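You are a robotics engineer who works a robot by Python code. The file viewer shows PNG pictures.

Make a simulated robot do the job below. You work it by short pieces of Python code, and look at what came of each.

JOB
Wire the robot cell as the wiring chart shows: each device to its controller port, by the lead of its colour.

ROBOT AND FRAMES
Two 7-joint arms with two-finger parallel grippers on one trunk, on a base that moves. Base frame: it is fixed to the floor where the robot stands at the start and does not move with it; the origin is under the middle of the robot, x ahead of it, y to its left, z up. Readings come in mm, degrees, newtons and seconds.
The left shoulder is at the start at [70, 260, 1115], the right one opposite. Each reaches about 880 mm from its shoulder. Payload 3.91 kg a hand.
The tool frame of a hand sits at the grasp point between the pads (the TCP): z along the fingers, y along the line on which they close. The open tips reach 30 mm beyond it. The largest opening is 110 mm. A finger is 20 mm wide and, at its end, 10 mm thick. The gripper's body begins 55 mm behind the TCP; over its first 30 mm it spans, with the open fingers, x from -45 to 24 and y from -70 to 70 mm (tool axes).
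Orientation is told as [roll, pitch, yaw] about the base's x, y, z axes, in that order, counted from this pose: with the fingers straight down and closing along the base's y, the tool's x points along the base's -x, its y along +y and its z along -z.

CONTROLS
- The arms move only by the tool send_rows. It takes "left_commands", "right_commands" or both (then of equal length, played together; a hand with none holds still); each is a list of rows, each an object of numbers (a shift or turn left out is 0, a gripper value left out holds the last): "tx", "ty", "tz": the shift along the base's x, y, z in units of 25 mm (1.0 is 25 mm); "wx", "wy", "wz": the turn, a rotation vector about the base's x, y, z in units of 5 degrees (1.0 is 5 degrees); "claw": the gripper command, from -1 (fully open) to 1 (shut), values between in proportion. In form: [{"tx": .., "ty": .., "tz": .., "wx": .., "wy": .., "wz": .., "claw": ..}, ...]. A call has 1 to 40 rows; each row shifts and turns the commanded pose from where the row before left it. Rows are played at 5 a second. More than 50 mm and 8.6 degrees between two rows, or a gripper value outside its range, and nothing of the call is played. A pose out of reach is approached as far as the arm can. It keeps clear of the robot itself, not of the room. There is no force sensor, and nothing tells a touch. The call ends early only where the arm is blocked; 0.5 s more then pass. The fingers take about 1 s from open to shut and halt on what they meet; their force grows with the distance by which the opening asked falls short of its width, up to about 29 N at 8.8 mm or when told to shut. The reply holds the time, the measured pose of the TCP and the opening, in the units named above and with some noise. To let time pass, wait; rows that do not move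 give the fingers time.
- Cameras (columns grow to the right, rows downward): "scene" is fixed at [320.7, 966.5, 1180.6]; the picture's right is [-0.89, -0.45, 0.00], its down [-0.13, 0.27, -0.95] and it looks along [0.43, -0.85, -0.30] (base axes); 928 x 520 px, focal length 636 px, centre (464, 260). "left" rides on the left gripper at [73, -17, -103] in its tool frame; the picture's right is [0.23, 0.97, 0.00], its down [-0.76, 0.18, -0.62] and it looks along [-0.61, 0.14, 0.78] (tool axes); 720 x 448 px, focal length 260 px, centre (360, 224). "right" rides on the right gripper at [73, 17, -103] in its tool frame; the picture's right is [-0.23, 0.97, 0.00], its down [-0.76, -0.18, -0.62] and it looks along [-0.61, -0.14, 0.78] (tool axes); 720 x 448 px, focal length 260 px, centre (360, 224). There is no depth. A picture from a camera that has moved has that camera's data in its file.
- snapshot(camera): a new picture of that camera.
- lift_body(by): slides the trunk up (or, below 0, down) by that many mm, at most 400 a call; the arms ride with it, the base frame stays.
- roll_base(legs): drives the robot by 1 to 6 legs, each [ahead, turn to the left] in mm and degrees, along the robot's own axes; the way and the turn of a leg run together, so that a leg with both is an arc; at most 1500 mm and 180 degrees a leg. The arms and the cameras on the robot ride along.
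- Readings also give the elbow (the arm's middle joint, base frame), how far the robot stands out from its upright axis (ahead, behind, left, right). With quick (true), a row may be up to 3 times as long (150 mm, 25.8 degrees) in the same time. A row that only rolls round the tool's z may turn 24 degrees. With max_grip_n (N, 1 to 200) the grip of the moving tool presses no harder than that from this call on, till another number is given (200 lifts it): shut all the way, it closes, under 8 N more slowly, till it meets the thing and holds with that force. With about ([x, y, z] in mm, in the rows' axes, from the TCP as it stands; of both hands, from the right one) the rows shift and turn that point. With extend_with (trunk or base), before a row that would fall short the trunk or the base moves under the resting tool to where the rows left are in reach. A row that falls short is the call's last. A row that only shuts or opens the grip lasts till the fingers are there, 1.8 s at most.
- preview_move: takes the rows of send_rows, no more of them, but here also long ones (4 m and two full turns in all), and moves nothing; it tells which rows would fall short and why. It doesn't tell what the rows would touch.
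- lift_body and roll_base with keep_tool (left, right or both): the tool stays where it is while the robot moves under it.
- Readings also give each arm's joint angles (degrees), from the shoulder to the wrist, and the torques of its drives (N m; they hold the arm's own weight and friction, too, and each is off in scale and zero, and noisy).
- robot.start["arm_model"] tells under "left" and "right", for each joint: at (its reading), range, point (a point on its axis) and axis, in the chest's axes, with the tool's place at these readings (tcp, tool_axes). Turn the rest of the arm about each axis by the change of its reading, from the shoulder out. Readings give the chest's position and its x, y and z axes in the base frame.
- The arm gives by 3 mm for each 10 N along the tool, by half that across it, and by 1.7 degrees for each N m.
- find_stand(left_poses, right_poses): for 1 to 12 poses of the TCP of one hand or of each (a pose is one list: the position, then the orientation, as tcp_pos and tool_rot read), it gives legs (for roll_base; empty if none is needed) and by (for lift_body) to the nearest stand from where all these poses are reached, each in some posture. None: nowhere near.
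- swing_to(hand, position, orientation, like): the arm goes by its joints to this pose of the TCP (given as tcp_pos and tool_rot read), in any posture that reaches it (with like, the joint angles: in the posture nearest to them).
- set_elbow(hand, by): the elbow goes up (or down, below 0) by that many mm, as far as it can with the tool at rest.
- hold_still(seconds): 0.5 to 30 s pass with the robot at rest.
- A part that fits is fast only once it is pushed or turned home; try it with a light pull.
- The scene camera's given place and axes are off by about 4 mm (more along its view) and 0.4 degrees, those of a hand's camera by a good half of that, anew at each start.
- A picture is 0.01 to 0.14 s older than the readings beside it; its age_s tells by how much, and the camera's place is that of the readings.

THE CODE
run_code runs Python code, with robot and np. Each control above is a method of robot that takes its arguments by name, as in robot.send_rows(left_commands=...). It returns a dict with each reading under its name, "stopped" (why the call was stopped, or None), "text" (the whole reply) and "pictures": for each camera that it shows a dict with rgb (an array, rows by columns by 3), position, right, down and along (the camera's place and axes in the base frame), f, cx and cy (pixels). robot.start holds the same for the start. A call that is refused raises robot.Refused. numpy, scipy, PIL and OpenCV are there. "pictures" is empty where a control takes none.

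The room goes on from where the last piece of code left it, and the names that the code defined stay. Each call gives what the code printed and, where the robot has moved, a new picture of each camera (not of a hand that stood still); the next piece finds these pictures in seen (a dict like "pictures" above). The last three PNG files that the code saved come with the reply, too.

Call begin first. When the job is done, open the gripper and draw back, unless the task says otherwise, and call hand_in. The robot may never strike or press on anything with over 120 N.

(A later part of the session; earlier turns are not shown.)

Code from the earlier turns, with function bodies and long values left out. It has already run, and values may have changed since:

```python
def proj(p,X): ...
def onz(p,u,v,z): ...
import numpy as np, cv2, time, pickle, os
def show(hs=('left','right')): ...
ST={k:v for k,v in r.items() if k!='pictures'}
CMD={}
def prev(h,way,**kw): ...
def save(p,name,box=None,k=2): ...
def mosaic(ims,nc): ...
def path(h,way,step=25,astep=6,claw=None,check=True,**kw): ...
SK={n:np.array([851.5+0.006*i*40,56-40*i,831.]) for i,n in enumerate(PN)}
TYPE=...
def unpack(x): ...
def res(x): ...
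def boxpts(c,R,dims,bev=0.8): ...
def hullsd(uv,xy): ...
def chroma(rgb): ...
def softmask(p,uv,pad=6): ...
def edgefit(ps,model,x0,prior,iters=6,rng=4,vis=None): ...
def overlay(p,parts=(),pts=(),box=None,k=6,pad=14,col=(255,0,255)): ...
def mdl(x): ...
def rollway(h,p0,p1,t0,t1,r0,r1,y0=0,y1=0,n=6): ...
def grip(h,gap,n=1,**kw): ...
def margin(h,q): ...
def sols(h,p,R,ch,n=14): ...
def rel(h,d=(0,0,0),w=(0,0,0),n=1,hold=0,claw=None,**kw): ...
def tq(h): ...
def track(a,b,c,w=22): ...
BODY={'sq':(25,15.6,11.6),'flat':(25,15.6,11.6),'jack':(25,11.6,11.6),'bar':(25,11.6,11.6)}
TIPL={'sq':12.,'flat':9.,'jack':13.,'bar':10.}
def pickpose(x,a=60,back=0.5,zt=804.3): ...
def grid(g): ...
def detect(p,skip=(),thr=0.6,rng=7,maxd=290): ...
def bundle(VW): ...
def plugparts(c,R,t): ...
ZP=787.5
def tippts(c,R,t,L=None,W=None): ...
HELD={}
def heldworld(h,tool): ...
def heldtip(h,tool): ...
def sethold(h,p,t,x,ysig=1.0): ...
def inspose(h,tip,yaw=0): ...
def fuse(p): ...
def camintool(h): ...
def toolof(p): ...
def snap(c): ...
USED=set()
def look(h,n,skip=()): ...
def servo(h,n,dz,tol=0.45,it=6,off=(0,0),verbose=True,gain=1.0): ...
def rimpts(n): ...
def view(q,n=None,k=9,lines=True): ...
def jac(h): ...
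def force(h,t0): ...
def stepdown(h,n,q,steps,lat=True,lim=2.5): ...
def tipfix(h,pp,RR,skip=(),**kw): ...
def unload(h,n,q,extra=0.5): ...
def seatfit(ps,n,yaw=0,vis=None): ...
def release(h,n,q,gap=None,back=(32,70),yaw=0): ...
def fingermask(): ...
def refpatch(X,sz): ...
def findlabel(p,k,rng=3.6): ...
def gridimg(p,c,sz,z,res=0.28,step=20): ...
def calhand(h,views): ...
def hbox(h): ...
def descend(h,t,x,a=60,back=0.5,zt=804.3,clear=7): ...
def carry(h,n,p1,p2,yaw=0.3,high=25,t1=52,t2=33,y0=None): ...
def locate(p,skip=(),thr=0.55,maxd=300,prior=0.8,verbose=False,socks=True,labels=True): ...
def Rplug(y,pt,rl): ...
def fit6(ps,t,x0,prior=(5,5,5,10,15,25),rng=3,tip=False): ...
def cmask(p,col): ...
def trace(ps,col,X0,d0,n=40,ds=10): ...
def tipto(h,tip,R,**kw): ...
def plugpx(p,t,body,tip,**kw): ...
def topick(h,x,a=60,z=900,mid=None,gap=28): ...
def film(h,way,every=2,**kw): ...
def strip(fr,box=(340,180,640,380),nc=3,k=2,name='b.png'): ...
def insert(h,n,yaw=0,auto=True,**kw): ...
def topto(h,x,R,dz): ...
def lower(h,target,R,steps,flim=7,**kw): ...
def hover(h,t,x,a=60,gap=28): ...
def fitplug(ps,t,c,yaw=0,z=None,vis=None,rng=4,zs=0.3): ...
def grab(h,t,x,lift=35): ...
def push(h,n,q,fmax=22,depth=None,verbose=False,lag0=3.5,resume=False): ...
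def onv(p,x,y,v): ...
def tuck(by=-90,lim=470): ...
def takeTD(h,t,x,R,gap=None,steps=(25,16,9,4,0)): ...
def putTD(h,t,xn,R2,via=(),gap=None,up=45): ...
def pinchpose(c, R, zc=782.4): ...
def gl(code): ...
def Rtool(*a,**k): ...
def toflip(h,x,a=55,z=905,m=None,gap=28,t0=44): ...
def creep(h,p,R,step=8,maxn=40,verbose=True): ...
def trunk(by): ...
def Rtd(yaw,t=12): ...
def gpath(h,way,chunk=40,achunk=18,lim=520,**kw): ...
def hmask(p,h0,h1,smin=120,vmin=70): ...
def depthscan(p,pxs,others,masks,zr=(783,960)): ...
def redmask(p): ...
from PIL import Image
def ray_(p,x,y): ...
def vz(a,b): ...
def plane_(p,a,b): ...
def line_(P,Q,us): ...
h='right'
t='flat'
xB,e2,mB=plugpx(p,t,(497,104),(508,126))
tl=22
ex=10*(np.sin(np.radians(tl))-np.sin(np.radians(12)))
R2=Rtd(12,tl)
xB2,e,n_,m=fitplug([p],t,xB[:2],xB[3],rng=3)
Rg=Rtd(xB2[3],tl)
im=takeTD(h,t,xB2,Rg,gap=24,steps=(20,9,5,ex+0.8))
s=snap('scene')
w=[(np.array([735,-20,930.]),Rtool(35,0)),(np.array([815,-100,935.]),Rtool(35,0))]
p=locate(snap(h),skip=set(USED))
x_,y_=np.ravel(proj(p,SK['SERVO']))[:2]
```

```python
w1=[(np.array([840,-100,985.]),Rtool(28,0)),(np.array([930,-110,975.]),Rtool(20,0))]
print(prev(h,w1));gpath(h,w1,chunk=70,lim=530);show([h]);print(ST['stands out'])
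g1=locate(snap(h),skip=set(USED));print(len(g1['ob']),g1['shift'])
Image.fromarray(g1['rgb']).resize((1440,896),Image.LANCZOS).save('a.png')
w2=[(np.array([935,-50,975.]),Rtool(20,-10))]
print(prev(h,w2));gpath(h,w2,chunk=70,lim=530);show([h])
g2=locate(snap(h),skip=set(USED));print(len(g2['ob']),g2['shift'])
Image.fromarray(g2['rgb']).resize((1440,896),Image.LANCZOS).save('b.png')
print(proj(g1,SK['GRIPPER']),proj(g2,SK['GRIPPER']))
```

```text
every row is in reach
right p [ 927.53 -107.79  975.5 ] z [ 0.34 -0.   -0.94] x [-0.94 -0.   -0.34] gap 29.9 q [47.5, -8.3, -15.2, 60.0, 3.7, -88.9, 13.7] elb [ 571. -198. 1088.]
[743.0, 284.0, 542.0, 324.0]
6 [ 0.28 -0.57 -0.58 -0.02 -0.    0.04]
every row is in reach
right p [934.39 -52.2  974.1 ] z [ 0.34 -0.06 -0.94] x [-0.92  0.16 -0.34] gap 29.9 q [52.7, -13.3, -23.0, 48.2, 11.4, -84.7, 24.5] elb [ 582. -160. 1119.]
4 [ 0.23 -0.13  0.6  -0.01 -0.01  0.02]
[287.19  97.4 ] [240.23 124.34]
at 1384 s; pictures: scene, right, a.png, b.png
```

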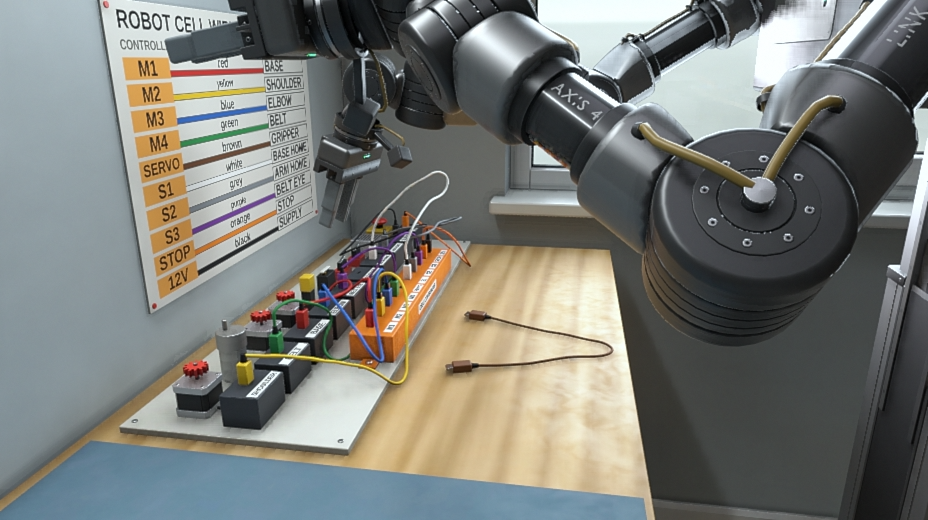

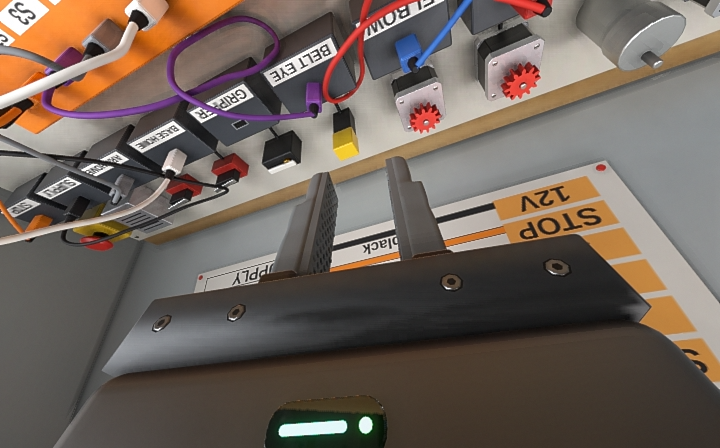

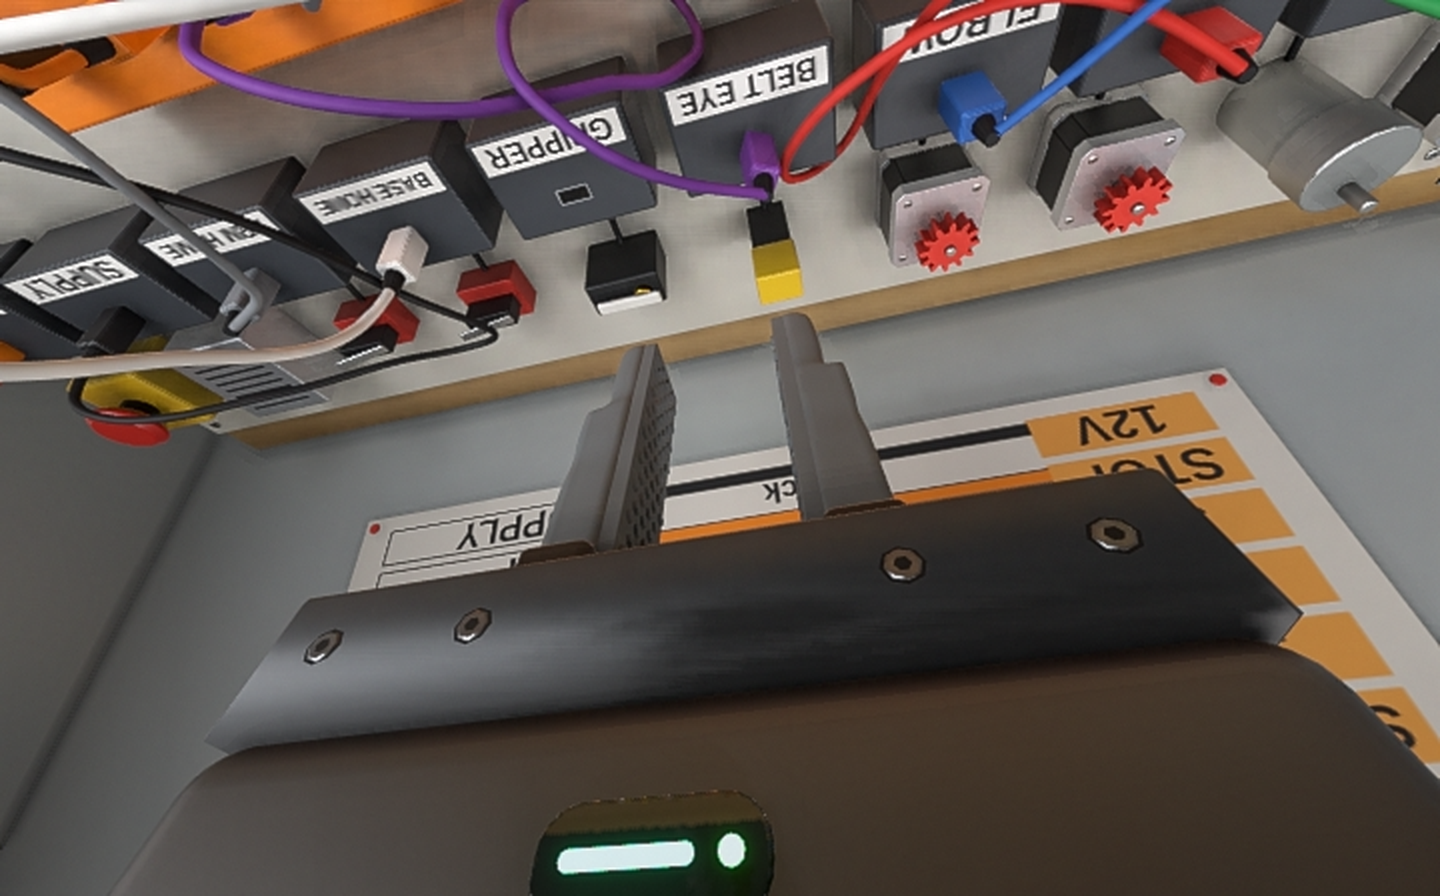

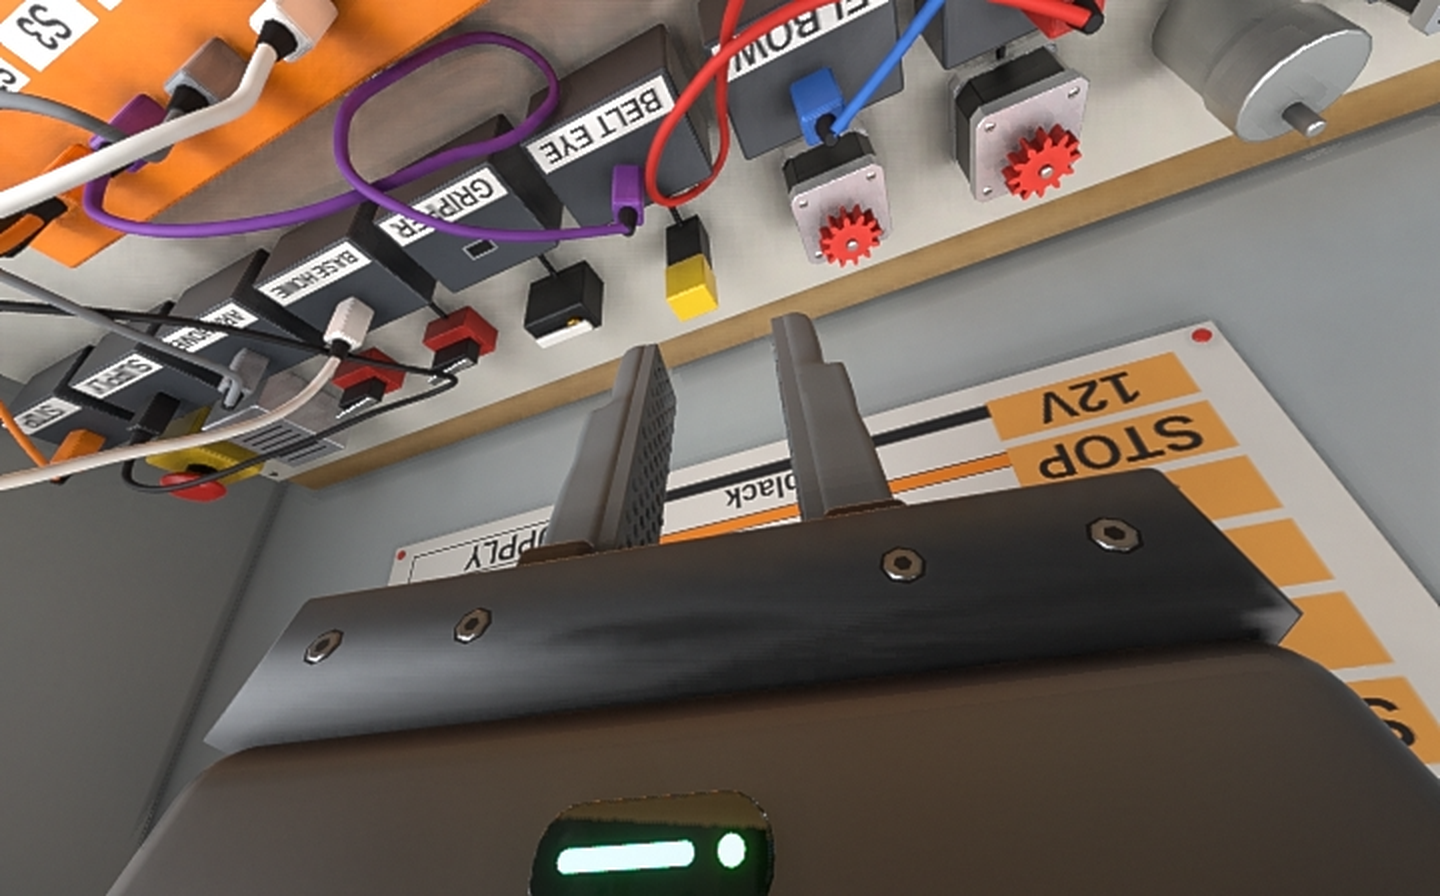

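```python
import cv2
from scipy import ndimage as ndi
def pm(p_):
    hsv=cv2.cvtColor(p_['rgb'],cv2.COLOR_RGB2HSV)
    return (hsv[...,0]>125)&(hsv[...,0]<160)&(hsv[...,1]>90)&(hsv[...,2]>40)
def prj(p_,P):
    d=P-np.array(p_['position']);z=d@np.array(p_['along'])
    return p_['cx']+p_['f']*(d@np.array(p_['right']))/z,p_['cy']+p_['f']*(d@np.array(p_['down']))/z
G=np.stack(np.meshgrid(np.arange(850,980,1.5),np.arange(-240,-60,1.5),np.arange(790,930,1.5),indexing='ij'),-1).reshape(-1,3)
sc=snap('scene')
ok=np.ones(len(G),bool)
for p_,tol in [(g1,0),(g2,0),(p,1.0)]:
    D=ndi.distance_transform_edt(~pm(p_));x_,y_=prj(p_,G)
    ins=(x_>=0)&(x_<719)&(y_>=0)&(y_<447)
    d_=np.where(ins,D[np.clip(y_.round().astype(int),0,447),np.clip(x_.round().astype(int),0,719)],99)
    ok&=d_<=tol
Pp=G[ok];print(len(Pp))
for v_ in range(-230,-70,10):
    q_=Pp[(Pp[:,1]>=v_)&(Pp[:,1]<v_+3)]
    if len(q_)==0: continue
    from scipy.cluster.hierarchy import fclusterdata
    cl=fclusterdata(q_,3,criterion='distance') if len(q_)>1 else np.array([1])
    print(v_,[(q_[cl==k].mean(0)[[0,2]].round().tolist(),int((cl==k).sum())) for k in set(cl)])
save(sc,'a.png',(320,200,440,300),9)
```

```text
4567
-230 [([856.0, 872.0], 26), ([859.0, 852.0], 2)]
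-220 [([860.0, 888.0], 25)]
-210 [([864.0, 893.0], 29)]
-200 [([868.0, 896.0], 30)]
-190 [([872.0, 897.0], 31)]
-180 [([876.0, 894.0], 19)]
-170 [([883.0, 890.0], 26), ([914.0, 816.0], 1)]
-160 [([887.0, 884.0], 30), ([896.0, 860.0], 66), ([883.0, 860.0], 1), ([920.0, 799.0], 79), ([908.0, 822.0], 1)]
-150 [([876.0, 852.0], 12), ([876.0, 864.0], 4), ([882.0, 876.0], 29), ([878.0, 841.0], 1)]
-140 [([897.0, 863.0], 16), ([901.0, 856.0], 1)]
-130 [([900.0, 854.0], 46), ([910.0, 885.0], 36), ([884.0, 896.0], 1), ([886.0, 894.0], 1)]
-120 [([906.0, 846.0], 32), ([884.0, 897.0], 13), ([919.0, 883.0], 31)]
-110 [([912.0, 829.0], 49), ([886.0, 897.0], 13), ([928.0, 878.0], 34)]
-100 [([936.0, 871.0], 32)]
-90 [([943.0, 866.0], 32), ([950.0, 854.0], 2), ([948.0, 837.0], 528), ([948.0, 856.0], 1)]
-80 [([942.0, 836.0], 5)]
at 1384 s; pictures: a.png
```

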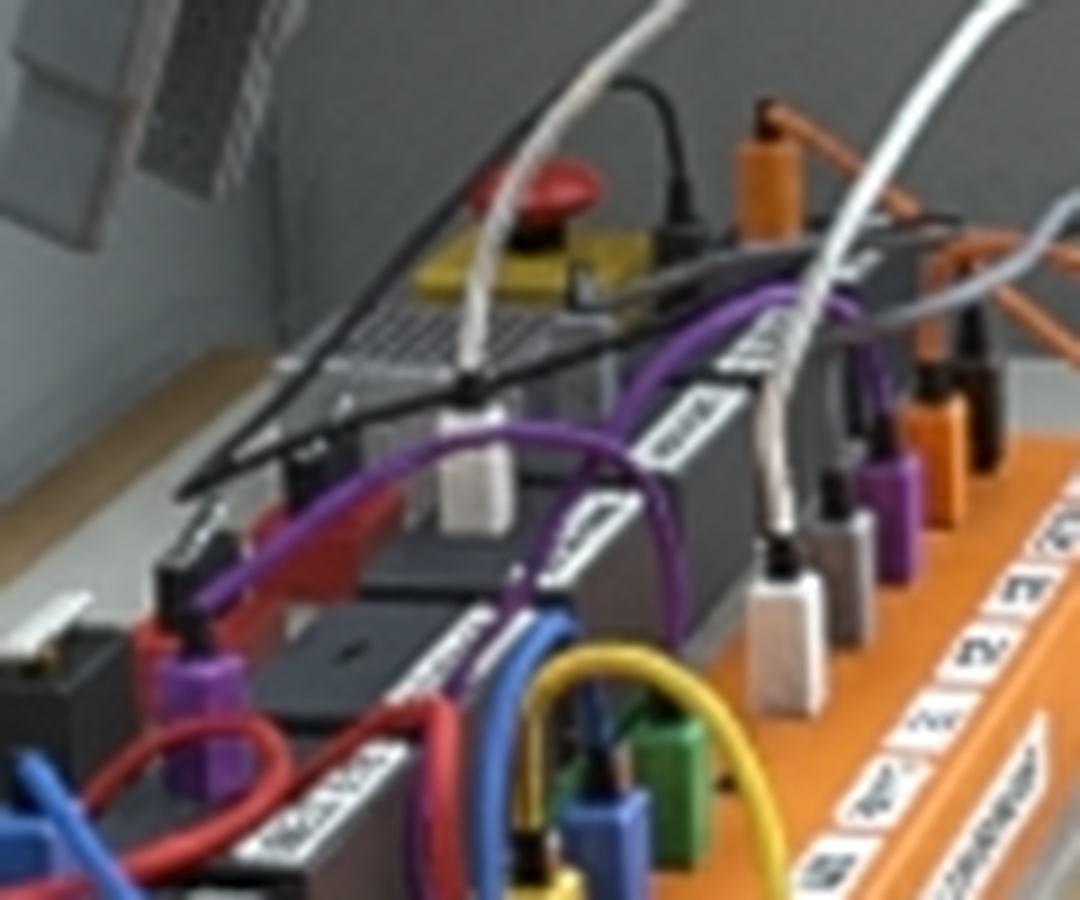

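```python
w=[(np.array([900,-70,1000.]),Rtool(25,0)),(np.array([790,-90,985.]),Rtool(32,0)),(np.array([740,-105,905.]),Rtool(30,0))]
print(prev(h,w));gpath(h,w,chunk=80,lim=530);show([h]);print(ST['stands out'])
p=locate(snap(h),skip=set(USED))
sc=snap('scene');cA=onz(sc,478,316,ZP);print(cA,proj(p,[726,-110,ZP]))
xA,e,n_,m=fitplug([p],t,[726,-110],-5,rng=6);print(xA,e)
im=overlay(p,parts=list(m),k=8)
(im if hasattr(im,'save') else Image.fromarray(im)).save('a.png')
```

```text
every row is in reach
right p [ 739.03 -105.92  906.5 ] z [ 0.5  -0.   -0.87] x [-0.87  0.01 -0.5 ] gap 29.9 q [19.8, 9.8, -41.8, 105.3, 12.4, -91.2, 30.7] elb [ 427. -302.  972.]
[726.0, 284.0, 542.0, 374.0]
[ 730.6  -113.48  787.5 ] [327.15  24.55]
[ 728.61 -110.72  787.5   -13.05] 0.2147193088278197
at 1389 s; pictures: scene, right, a.png
```

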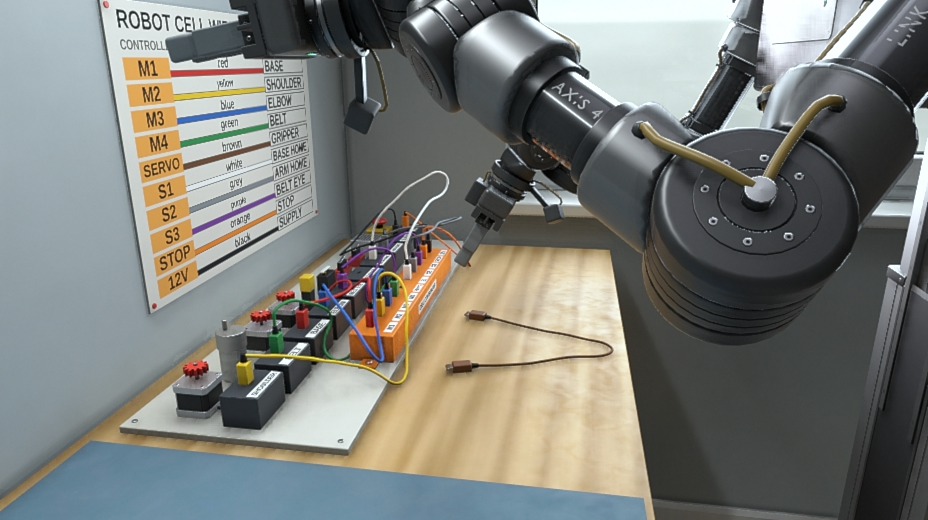

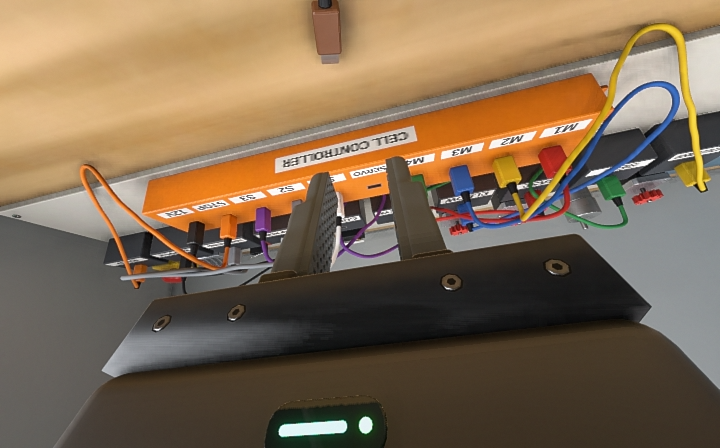

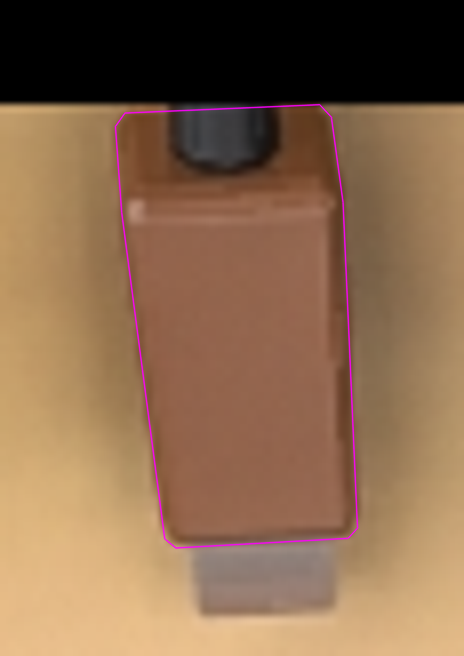

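```python
pp,RR=pickpose(xA,55,1.5);m_=np.array([740,-106,925.])
way=[(m_,Rtool(44,0))]+rollway(h,m_,[pp[0]+3,pp[1],905],44,53,0,180,0,xA[3],n=9)
r=prev(h,way+[(pp+[0,0,24],RR),(pp,RR)],astep=8,step=30);print(r)
if r.startswith('every'):
    toflip(h,xA,m=m_)
    xA2=hover(h,t,xA,a=55,gap=26);print(xA2);show([h])
```

```text
every row is in reach
right p [ 712.73 -105.5   904.4 ] z [ 0.78 -0.18 -0.6 ] x [ 0.59 -0.14  0.8 ] gap 28.0 q [44.6, 20.0, -81.2, 106.5, -45.4, -98.6, -44.2] elb [ 539. -362. 1060.]
[726.0, 284.0, 542.0, 423.0]
plug [ 728.71 -110.75  787.5   -12.85] 0.21 57 marks 10
(array([ 728.71, -110.75,  787.5 ,  -12.85]), array([[[192, 104,  42],
        [193, 104,  40],
        [194, 104,  39],
        ...,
        [220, 177, 123],
        [220, 177, 123],
        [220, 177, 123]],

       [[192, 104,  41],
        [193, 104,  40],
        [194, 104,  39],
        ...,
        [220, 177, 123],
        [220, 177, 123],
        [220, 177, 123]],

       [[194, 104,  39],
        [195, 104,  38],
        [196, 104,  37],
        ...,
        [220, 177, 123],
        [220, 177, 123],
        [220, 177, 123]],

       ...,

       [[212, 175, 131],
        [212, 175, 131],
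        [212, 175, 131],
        ...,
        [ 72,  73,  73],
        [ 72,  73,  73],
        [ 72,  73,  73]],

       [[212, 175, 131],
        [212, 175, 131],
        [212, 175, 131],
        ...,
        [ 72,  73,  73],
        [ 72,  73,  73],
        [ 72,  73,  73]],

       [[212, 175, 131],
        [212, 175, 131],
        [212, 175, 131],
        ...,
        [ 72,  73,  73],
        [ 72,  73,  73],
        [ 72,  73,  73]]], shape=(640, 760, 3), dtype=uint8))
right p [ 703.54 -105.13  830.3 ] z [ 0.8  -0.18 -0.58] x [ 0.56 -0.13  0.82] gap 26.0 q [53.8, 14.0, -106.7, 94.4, -42.7, -91.7, -22.8] elb [ 574. -321. 1090.]
at 1401 s; pictures: scene, right
```

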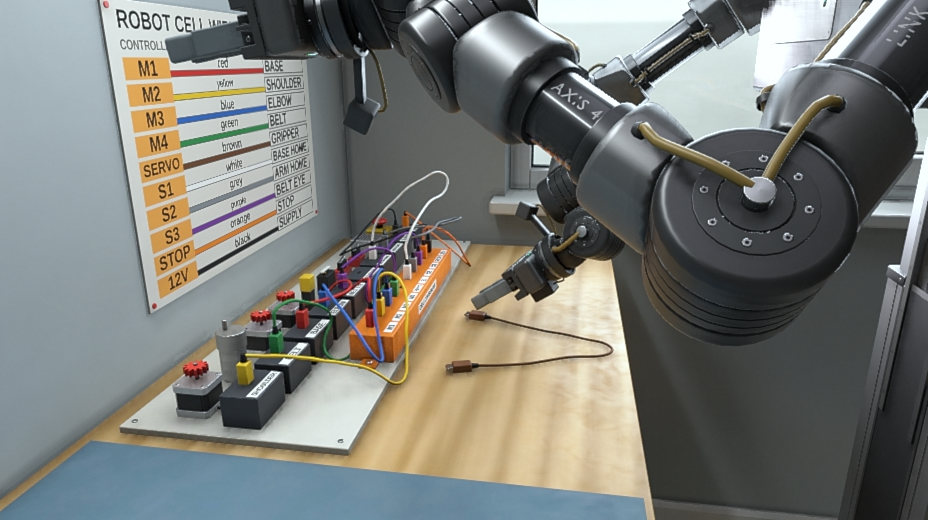

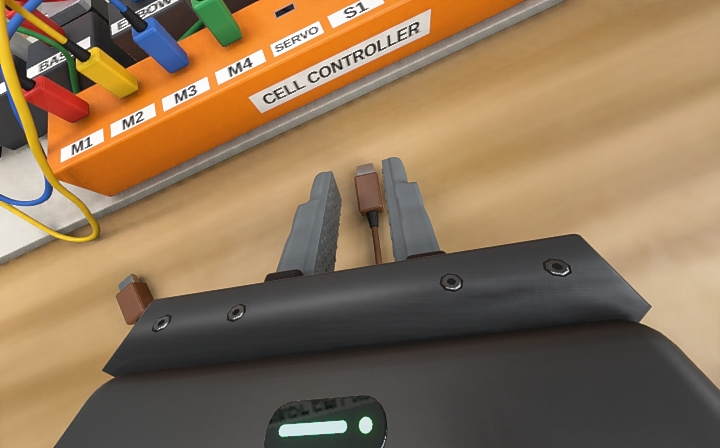

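```python
xA,imh=xA2
res=descend(h,t,xA,a=55,back=1.5);x2,imd=res[0],res[-1];print(x2,len(res))
res=grab(h,t,x2);img=res if isinstance(res,np.ndarray) else res[-1]
show([h]);print(HELD[h])
save(mosaic([imh,imd,img],3),'a.png',k=1)
```

```text
off [ 0.35 -0.28  0.7 ] F [ 1.1 -0.7 -1.1]
plug [ 728.38 -111.01  787.5   -11.18] 0.29
[ 728.38 -111.01  787.5   -11.18] 2
gap 14.7 hold (array([0.12, 0.15]), 0.29719338863440437, 40) [-3.66 -0.05 26.88] marks 8
gap 14.7
right p [ 709.66 -105.62  841.4 ] z [ 0.8  -0.18 -0.57] x [ 0.56 -0.13  0.82] gap 14.7 q [54.0, 15.1, -104.7, 95.7, -43.7, -92.1, -23.6] elb [ 575. -328. 1095.]
{'t': 'flat', 'c': array([-3.66, -0.05, 26.88]), 'R': array([[ 0.58,  0.  ,  0.82],
       [-0.  , -1.  , -0.  ],
       [ 0.82,  0.  , -0.58]])}
at 1407 s; pictures: scene, right
```

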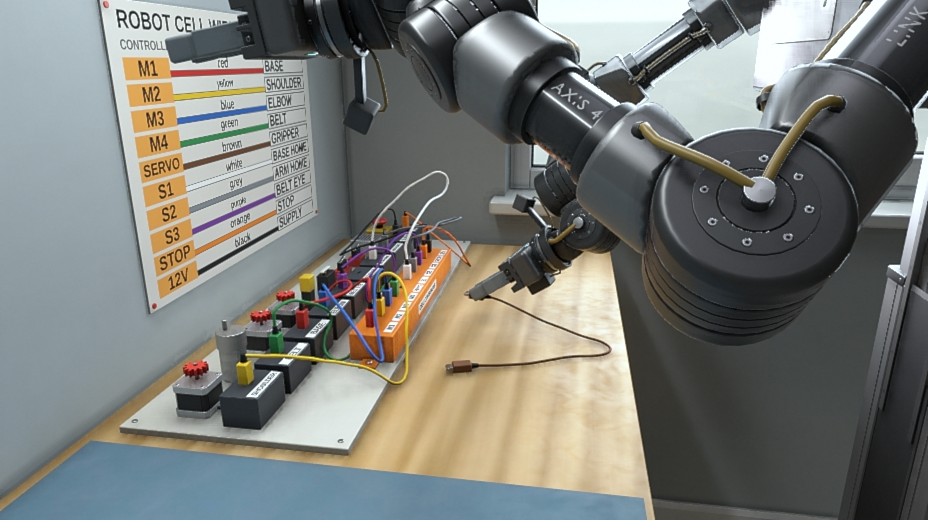

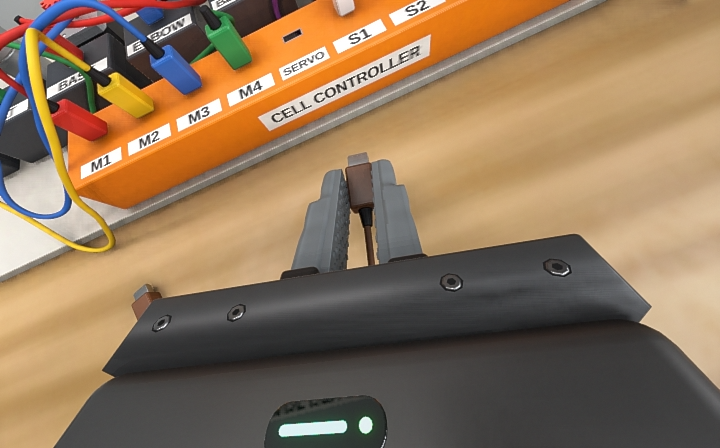

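View /workdir/runs/start0/a.png

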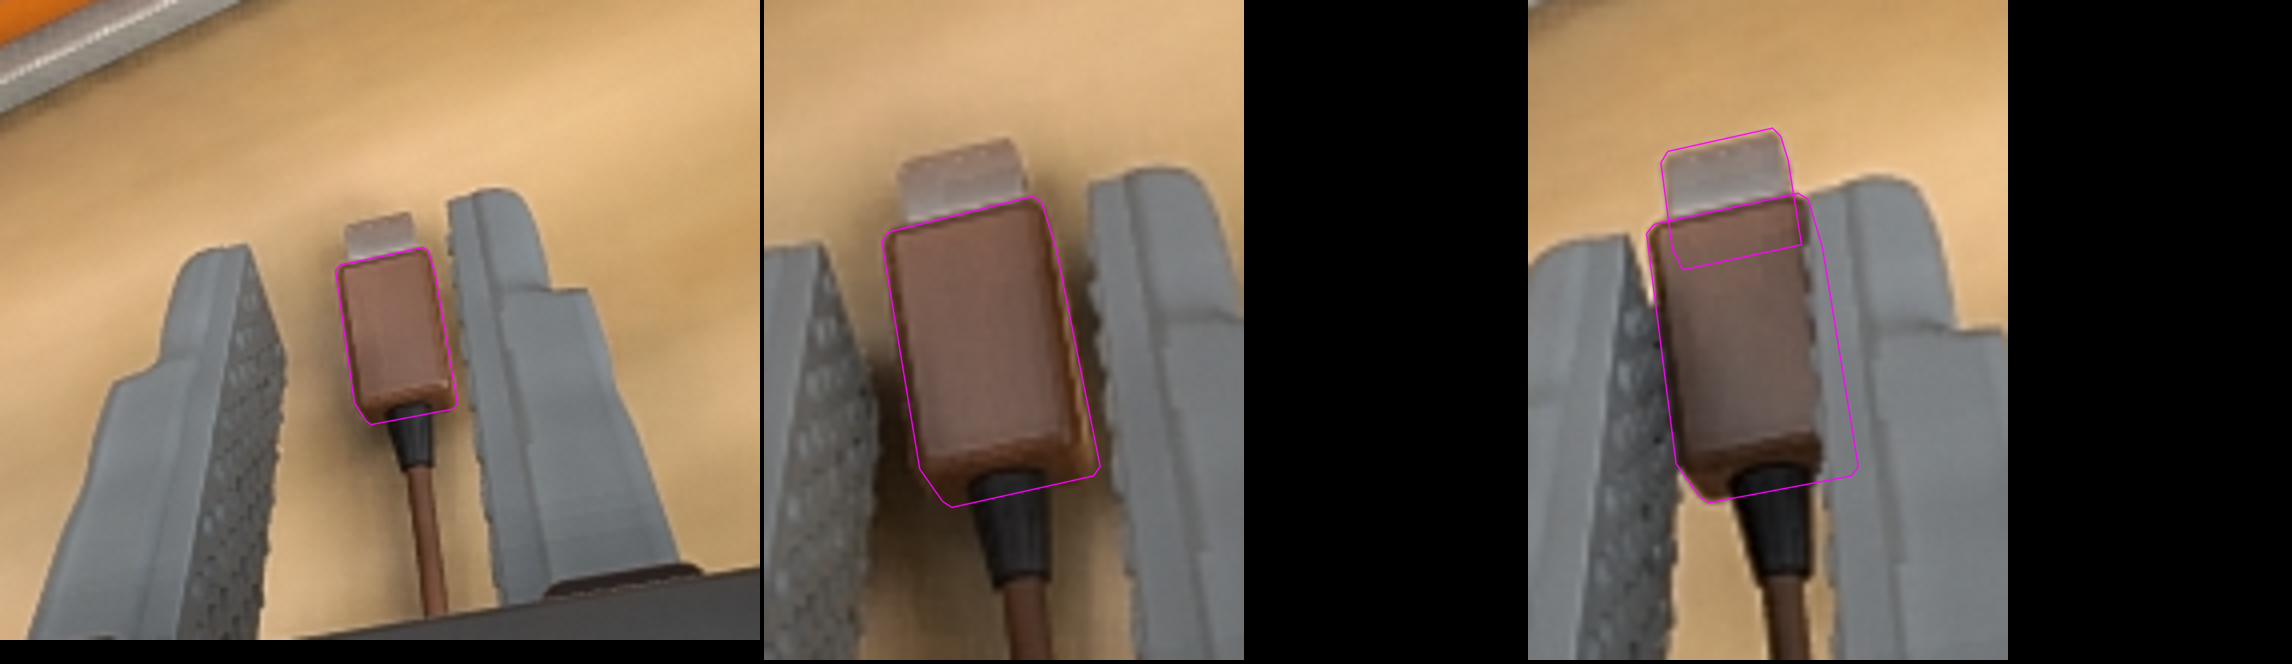

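```python
p1=np.array([712,-100,885.]);p2=np.array([745,-90,915.])
pi,Ri=inspose(h,SK['SERVO']+[0,0,25],0.3);print(pi,Ri.round(2))
way=[(p1,CMD[h][1])]+rollway(h,p1,p2,55,38,180,0,-13,0,n=9)
r=prev(h,way+[(pi+[-25,0,30],Ri),(pi,Ri),(pi-[0,0,35],Ri)],astep=8,step=30);print(r)
if r.startswith('every'):
    path(h,way,astep=8,step=30);show([h]);print(ST['stands out'])
    p=snap(h);sc=snap('scene');save(sc,'b.png',(380,180,660,400),4)
    im=overlay(p,parts=plugparts(t,*heldworld(h,*toolof(p))) if False else (),box=hbox if not callable(hbox) else hbox(h),k=6) if False else None
```

```text
[ 835.34 -106.69  897.19] [[-0.82 -0.01  0.58]
 [-0.    1.    0.  ]
 [-0.58  0.   -0.82]]
every row is in reach
right p [747.72 -90.27 912.7 ] z [ 0.62  0.   -0.79] x [-0.79  0.   -0.62] gap 14.7 q [26.6, 15.9, -56.6, 105.6, 15.7, -86.0, 42.5] elb [ 459. -336.  994.]
[726.0, 284.0, 542.0, 410.0]
at 1413 s; pictures: scene, right, b.png
```

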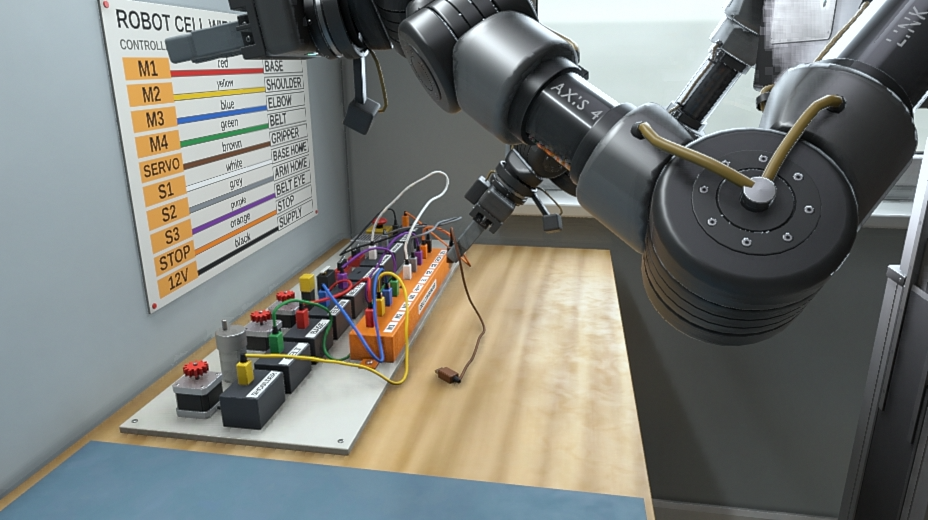

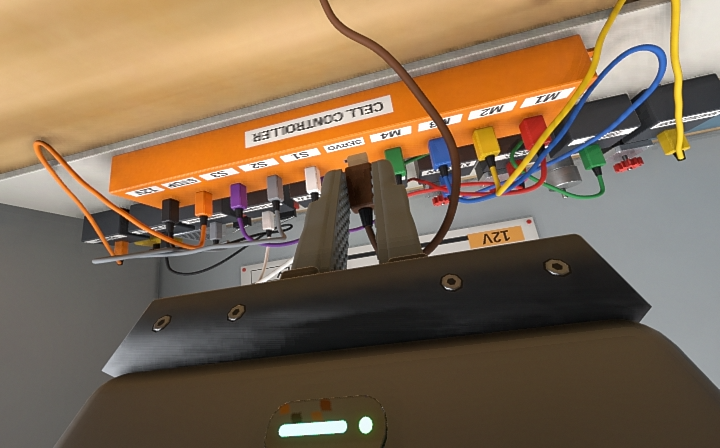

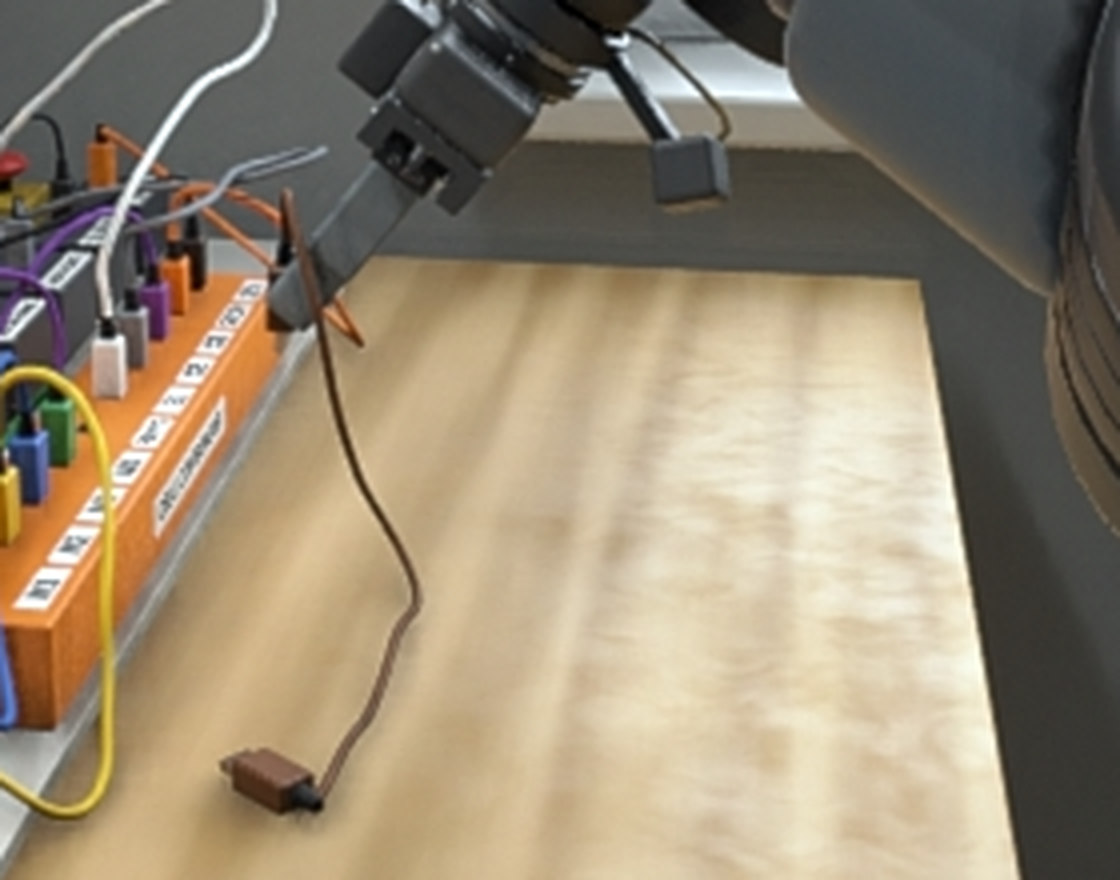

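```python
path(h,[(pi+[-25,0,25],Ri),(pi+[0,0,5],Ri),(pi,Ri)],step=20);show([h])
q=servo(h,'SERVO',10,tol=1,it=3);q=servo(h,'SERVO',4);print(q['e'],len(q['ob']))
save(view(q,'SERVO',8),'a.png',k=1)
sc=snap('scene');save(sc,'b.png',(360,180,640,400),4)
```

```text
right p [ 834.64 -106.17  898.3 ] z [ 0.58  0.   -0.81] x [-0.81 -0.   -0.58] gap 14.7 q [26.3, 4.6, -34.9, 87.4, 6.9, -77.1, 28.4] elb [ 469. -274.  992.]
  servo [-0.35 -0.17 26.67] 16
  servo [ 0.12 -0.67 10.61] 18
  servo [ 0.12 -0.67 10.62] 17
  servo [ 0.47 -0.39  4.9 ] 18
  servo [-0.95  0.78  3.4 ] 17
  servo [-0.15  0.48  3.6 ] 18
  servo [0.54 0.22 4.02] 17
  servo [-0.07 -0.91  3.76] 18
[-0.07 -0.91  3.76] 18
at 1419 s; pictures: scene, right, a.png, b.png
```

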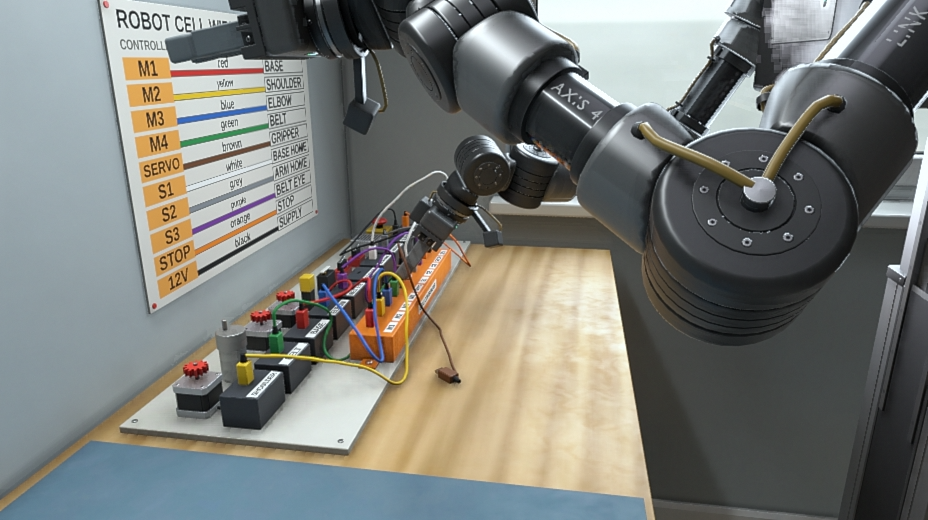

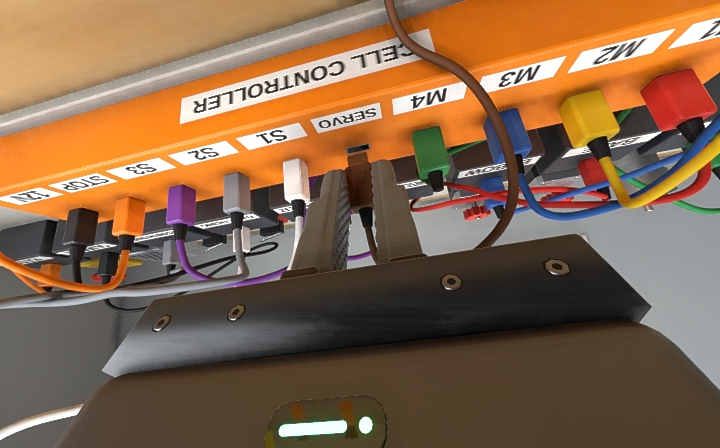

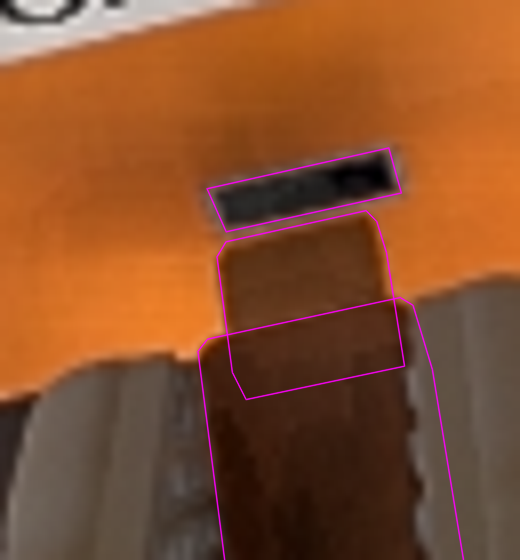

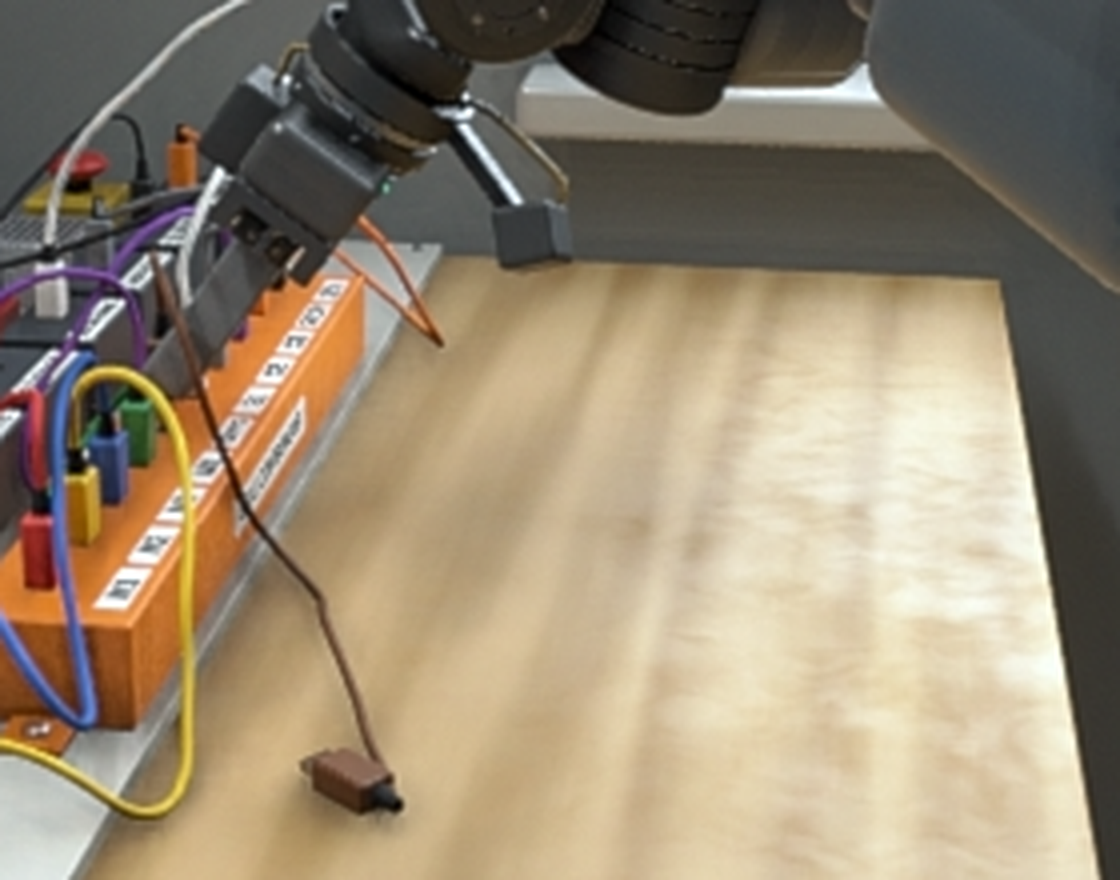

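```python
q=servo(h,'SERVO',3.5,gain=0.6,tol=0.45,it=6)
ims=[view(q,'SERVO',7)]
if np.abs(q['e'][:2]).max()<0.7:
    q,state=push(h,'SERVO',q);print(state,q['e']);ims.append(view(q,'SERVO',7,False));ims.append(view(q,'SERVO',7))
save(mosaic(ims,3),'a.png',k=1)
```

```text
servo [-0.07 -0.91  3.76] 18
  servo [-0.1  -0.92  3.73] 18
  servo [-0.12  0.17  3.56] 17
2.4/-0N 2.2/-0N 0.3/1N -1.0/2N -2.2/6N -2.5/7N -3.4/6N -4.2/8N -4.8/8N -7.6/8N -9.2/10N -9.2/11N
home [-0.08  0.04 -9.2 ] marks 17 F [ -7.   -2.7 -10.7]
home [-0.08  0.04 -9.2 ]
at 1426 s; pictures: scene, right, a.png
```

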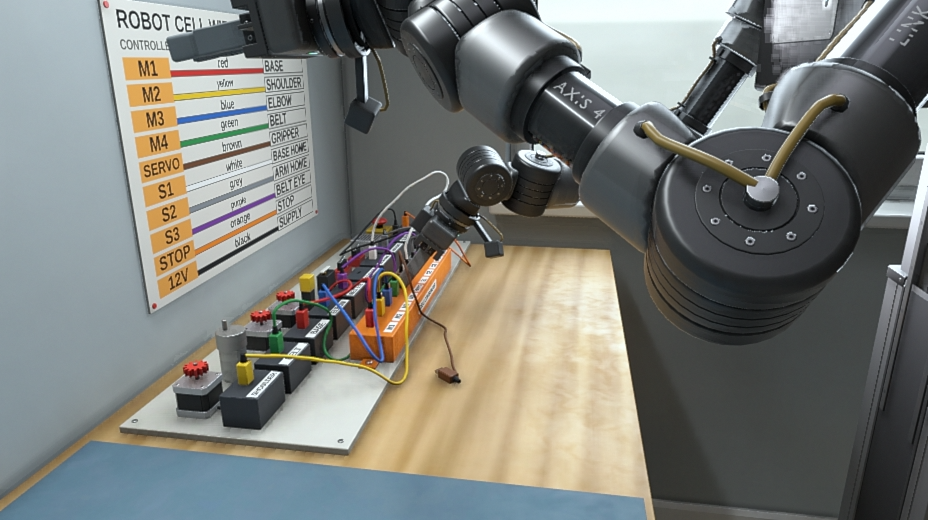

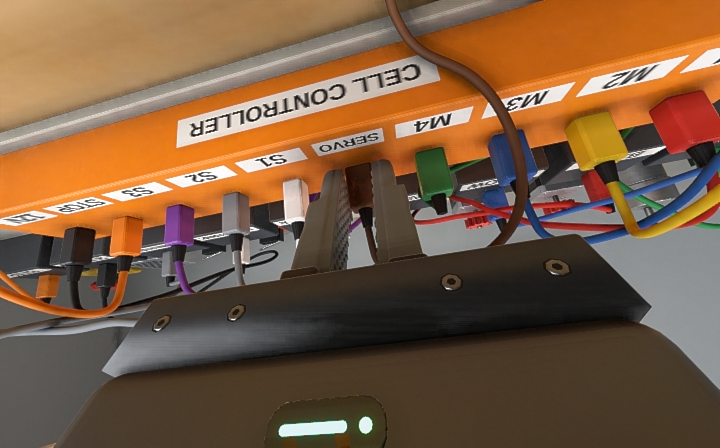

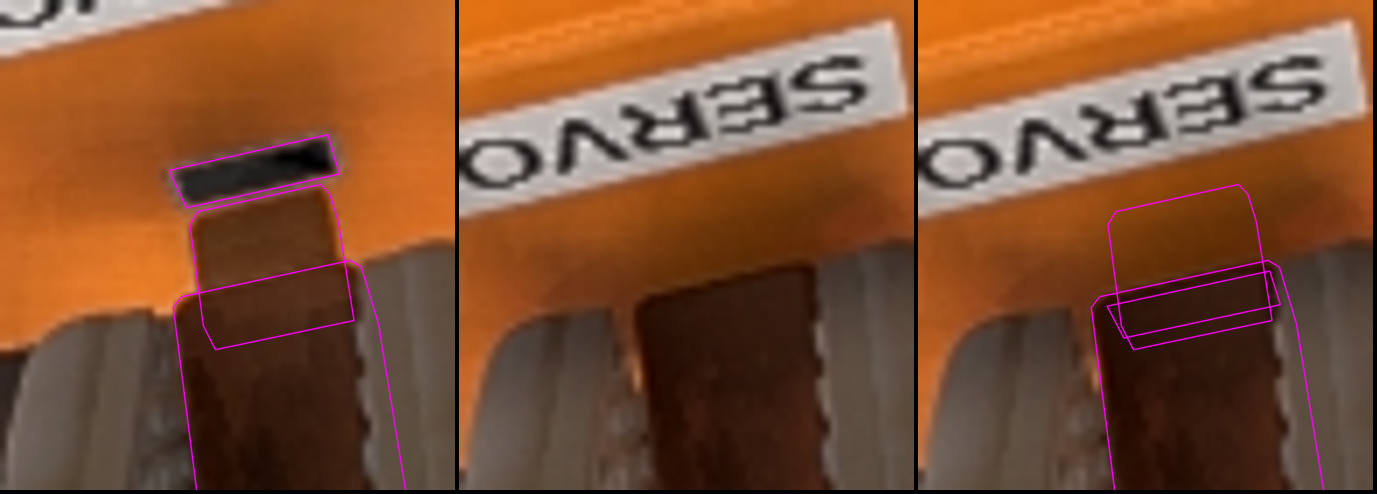

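```python
im=release(h,'SERVO',q);show([h])
sc=snap('scene');save(sc,'b.png',(360,180,640,400),4)
save(im,'a.png',k=1)
```

```text
unloaded [-0.17  0.02 -9.26] [-3.  -0.5 -0.1]
gap under body [ 0.06 -0.15 -0.08] 0.2218952014550381 17
right p [ 774.21 -107.04  947.3 ] z [ 0.58  0.   -0.81] x [-0.81  0.   -0.58] gap 24.8 q [24.5, 10.2, -41.8, 105.5, 11.6, -90.4, 31.3] elb [ 453. -307.  984.]
at 1430 s; pictures: scene, right, b.png, a.png
```

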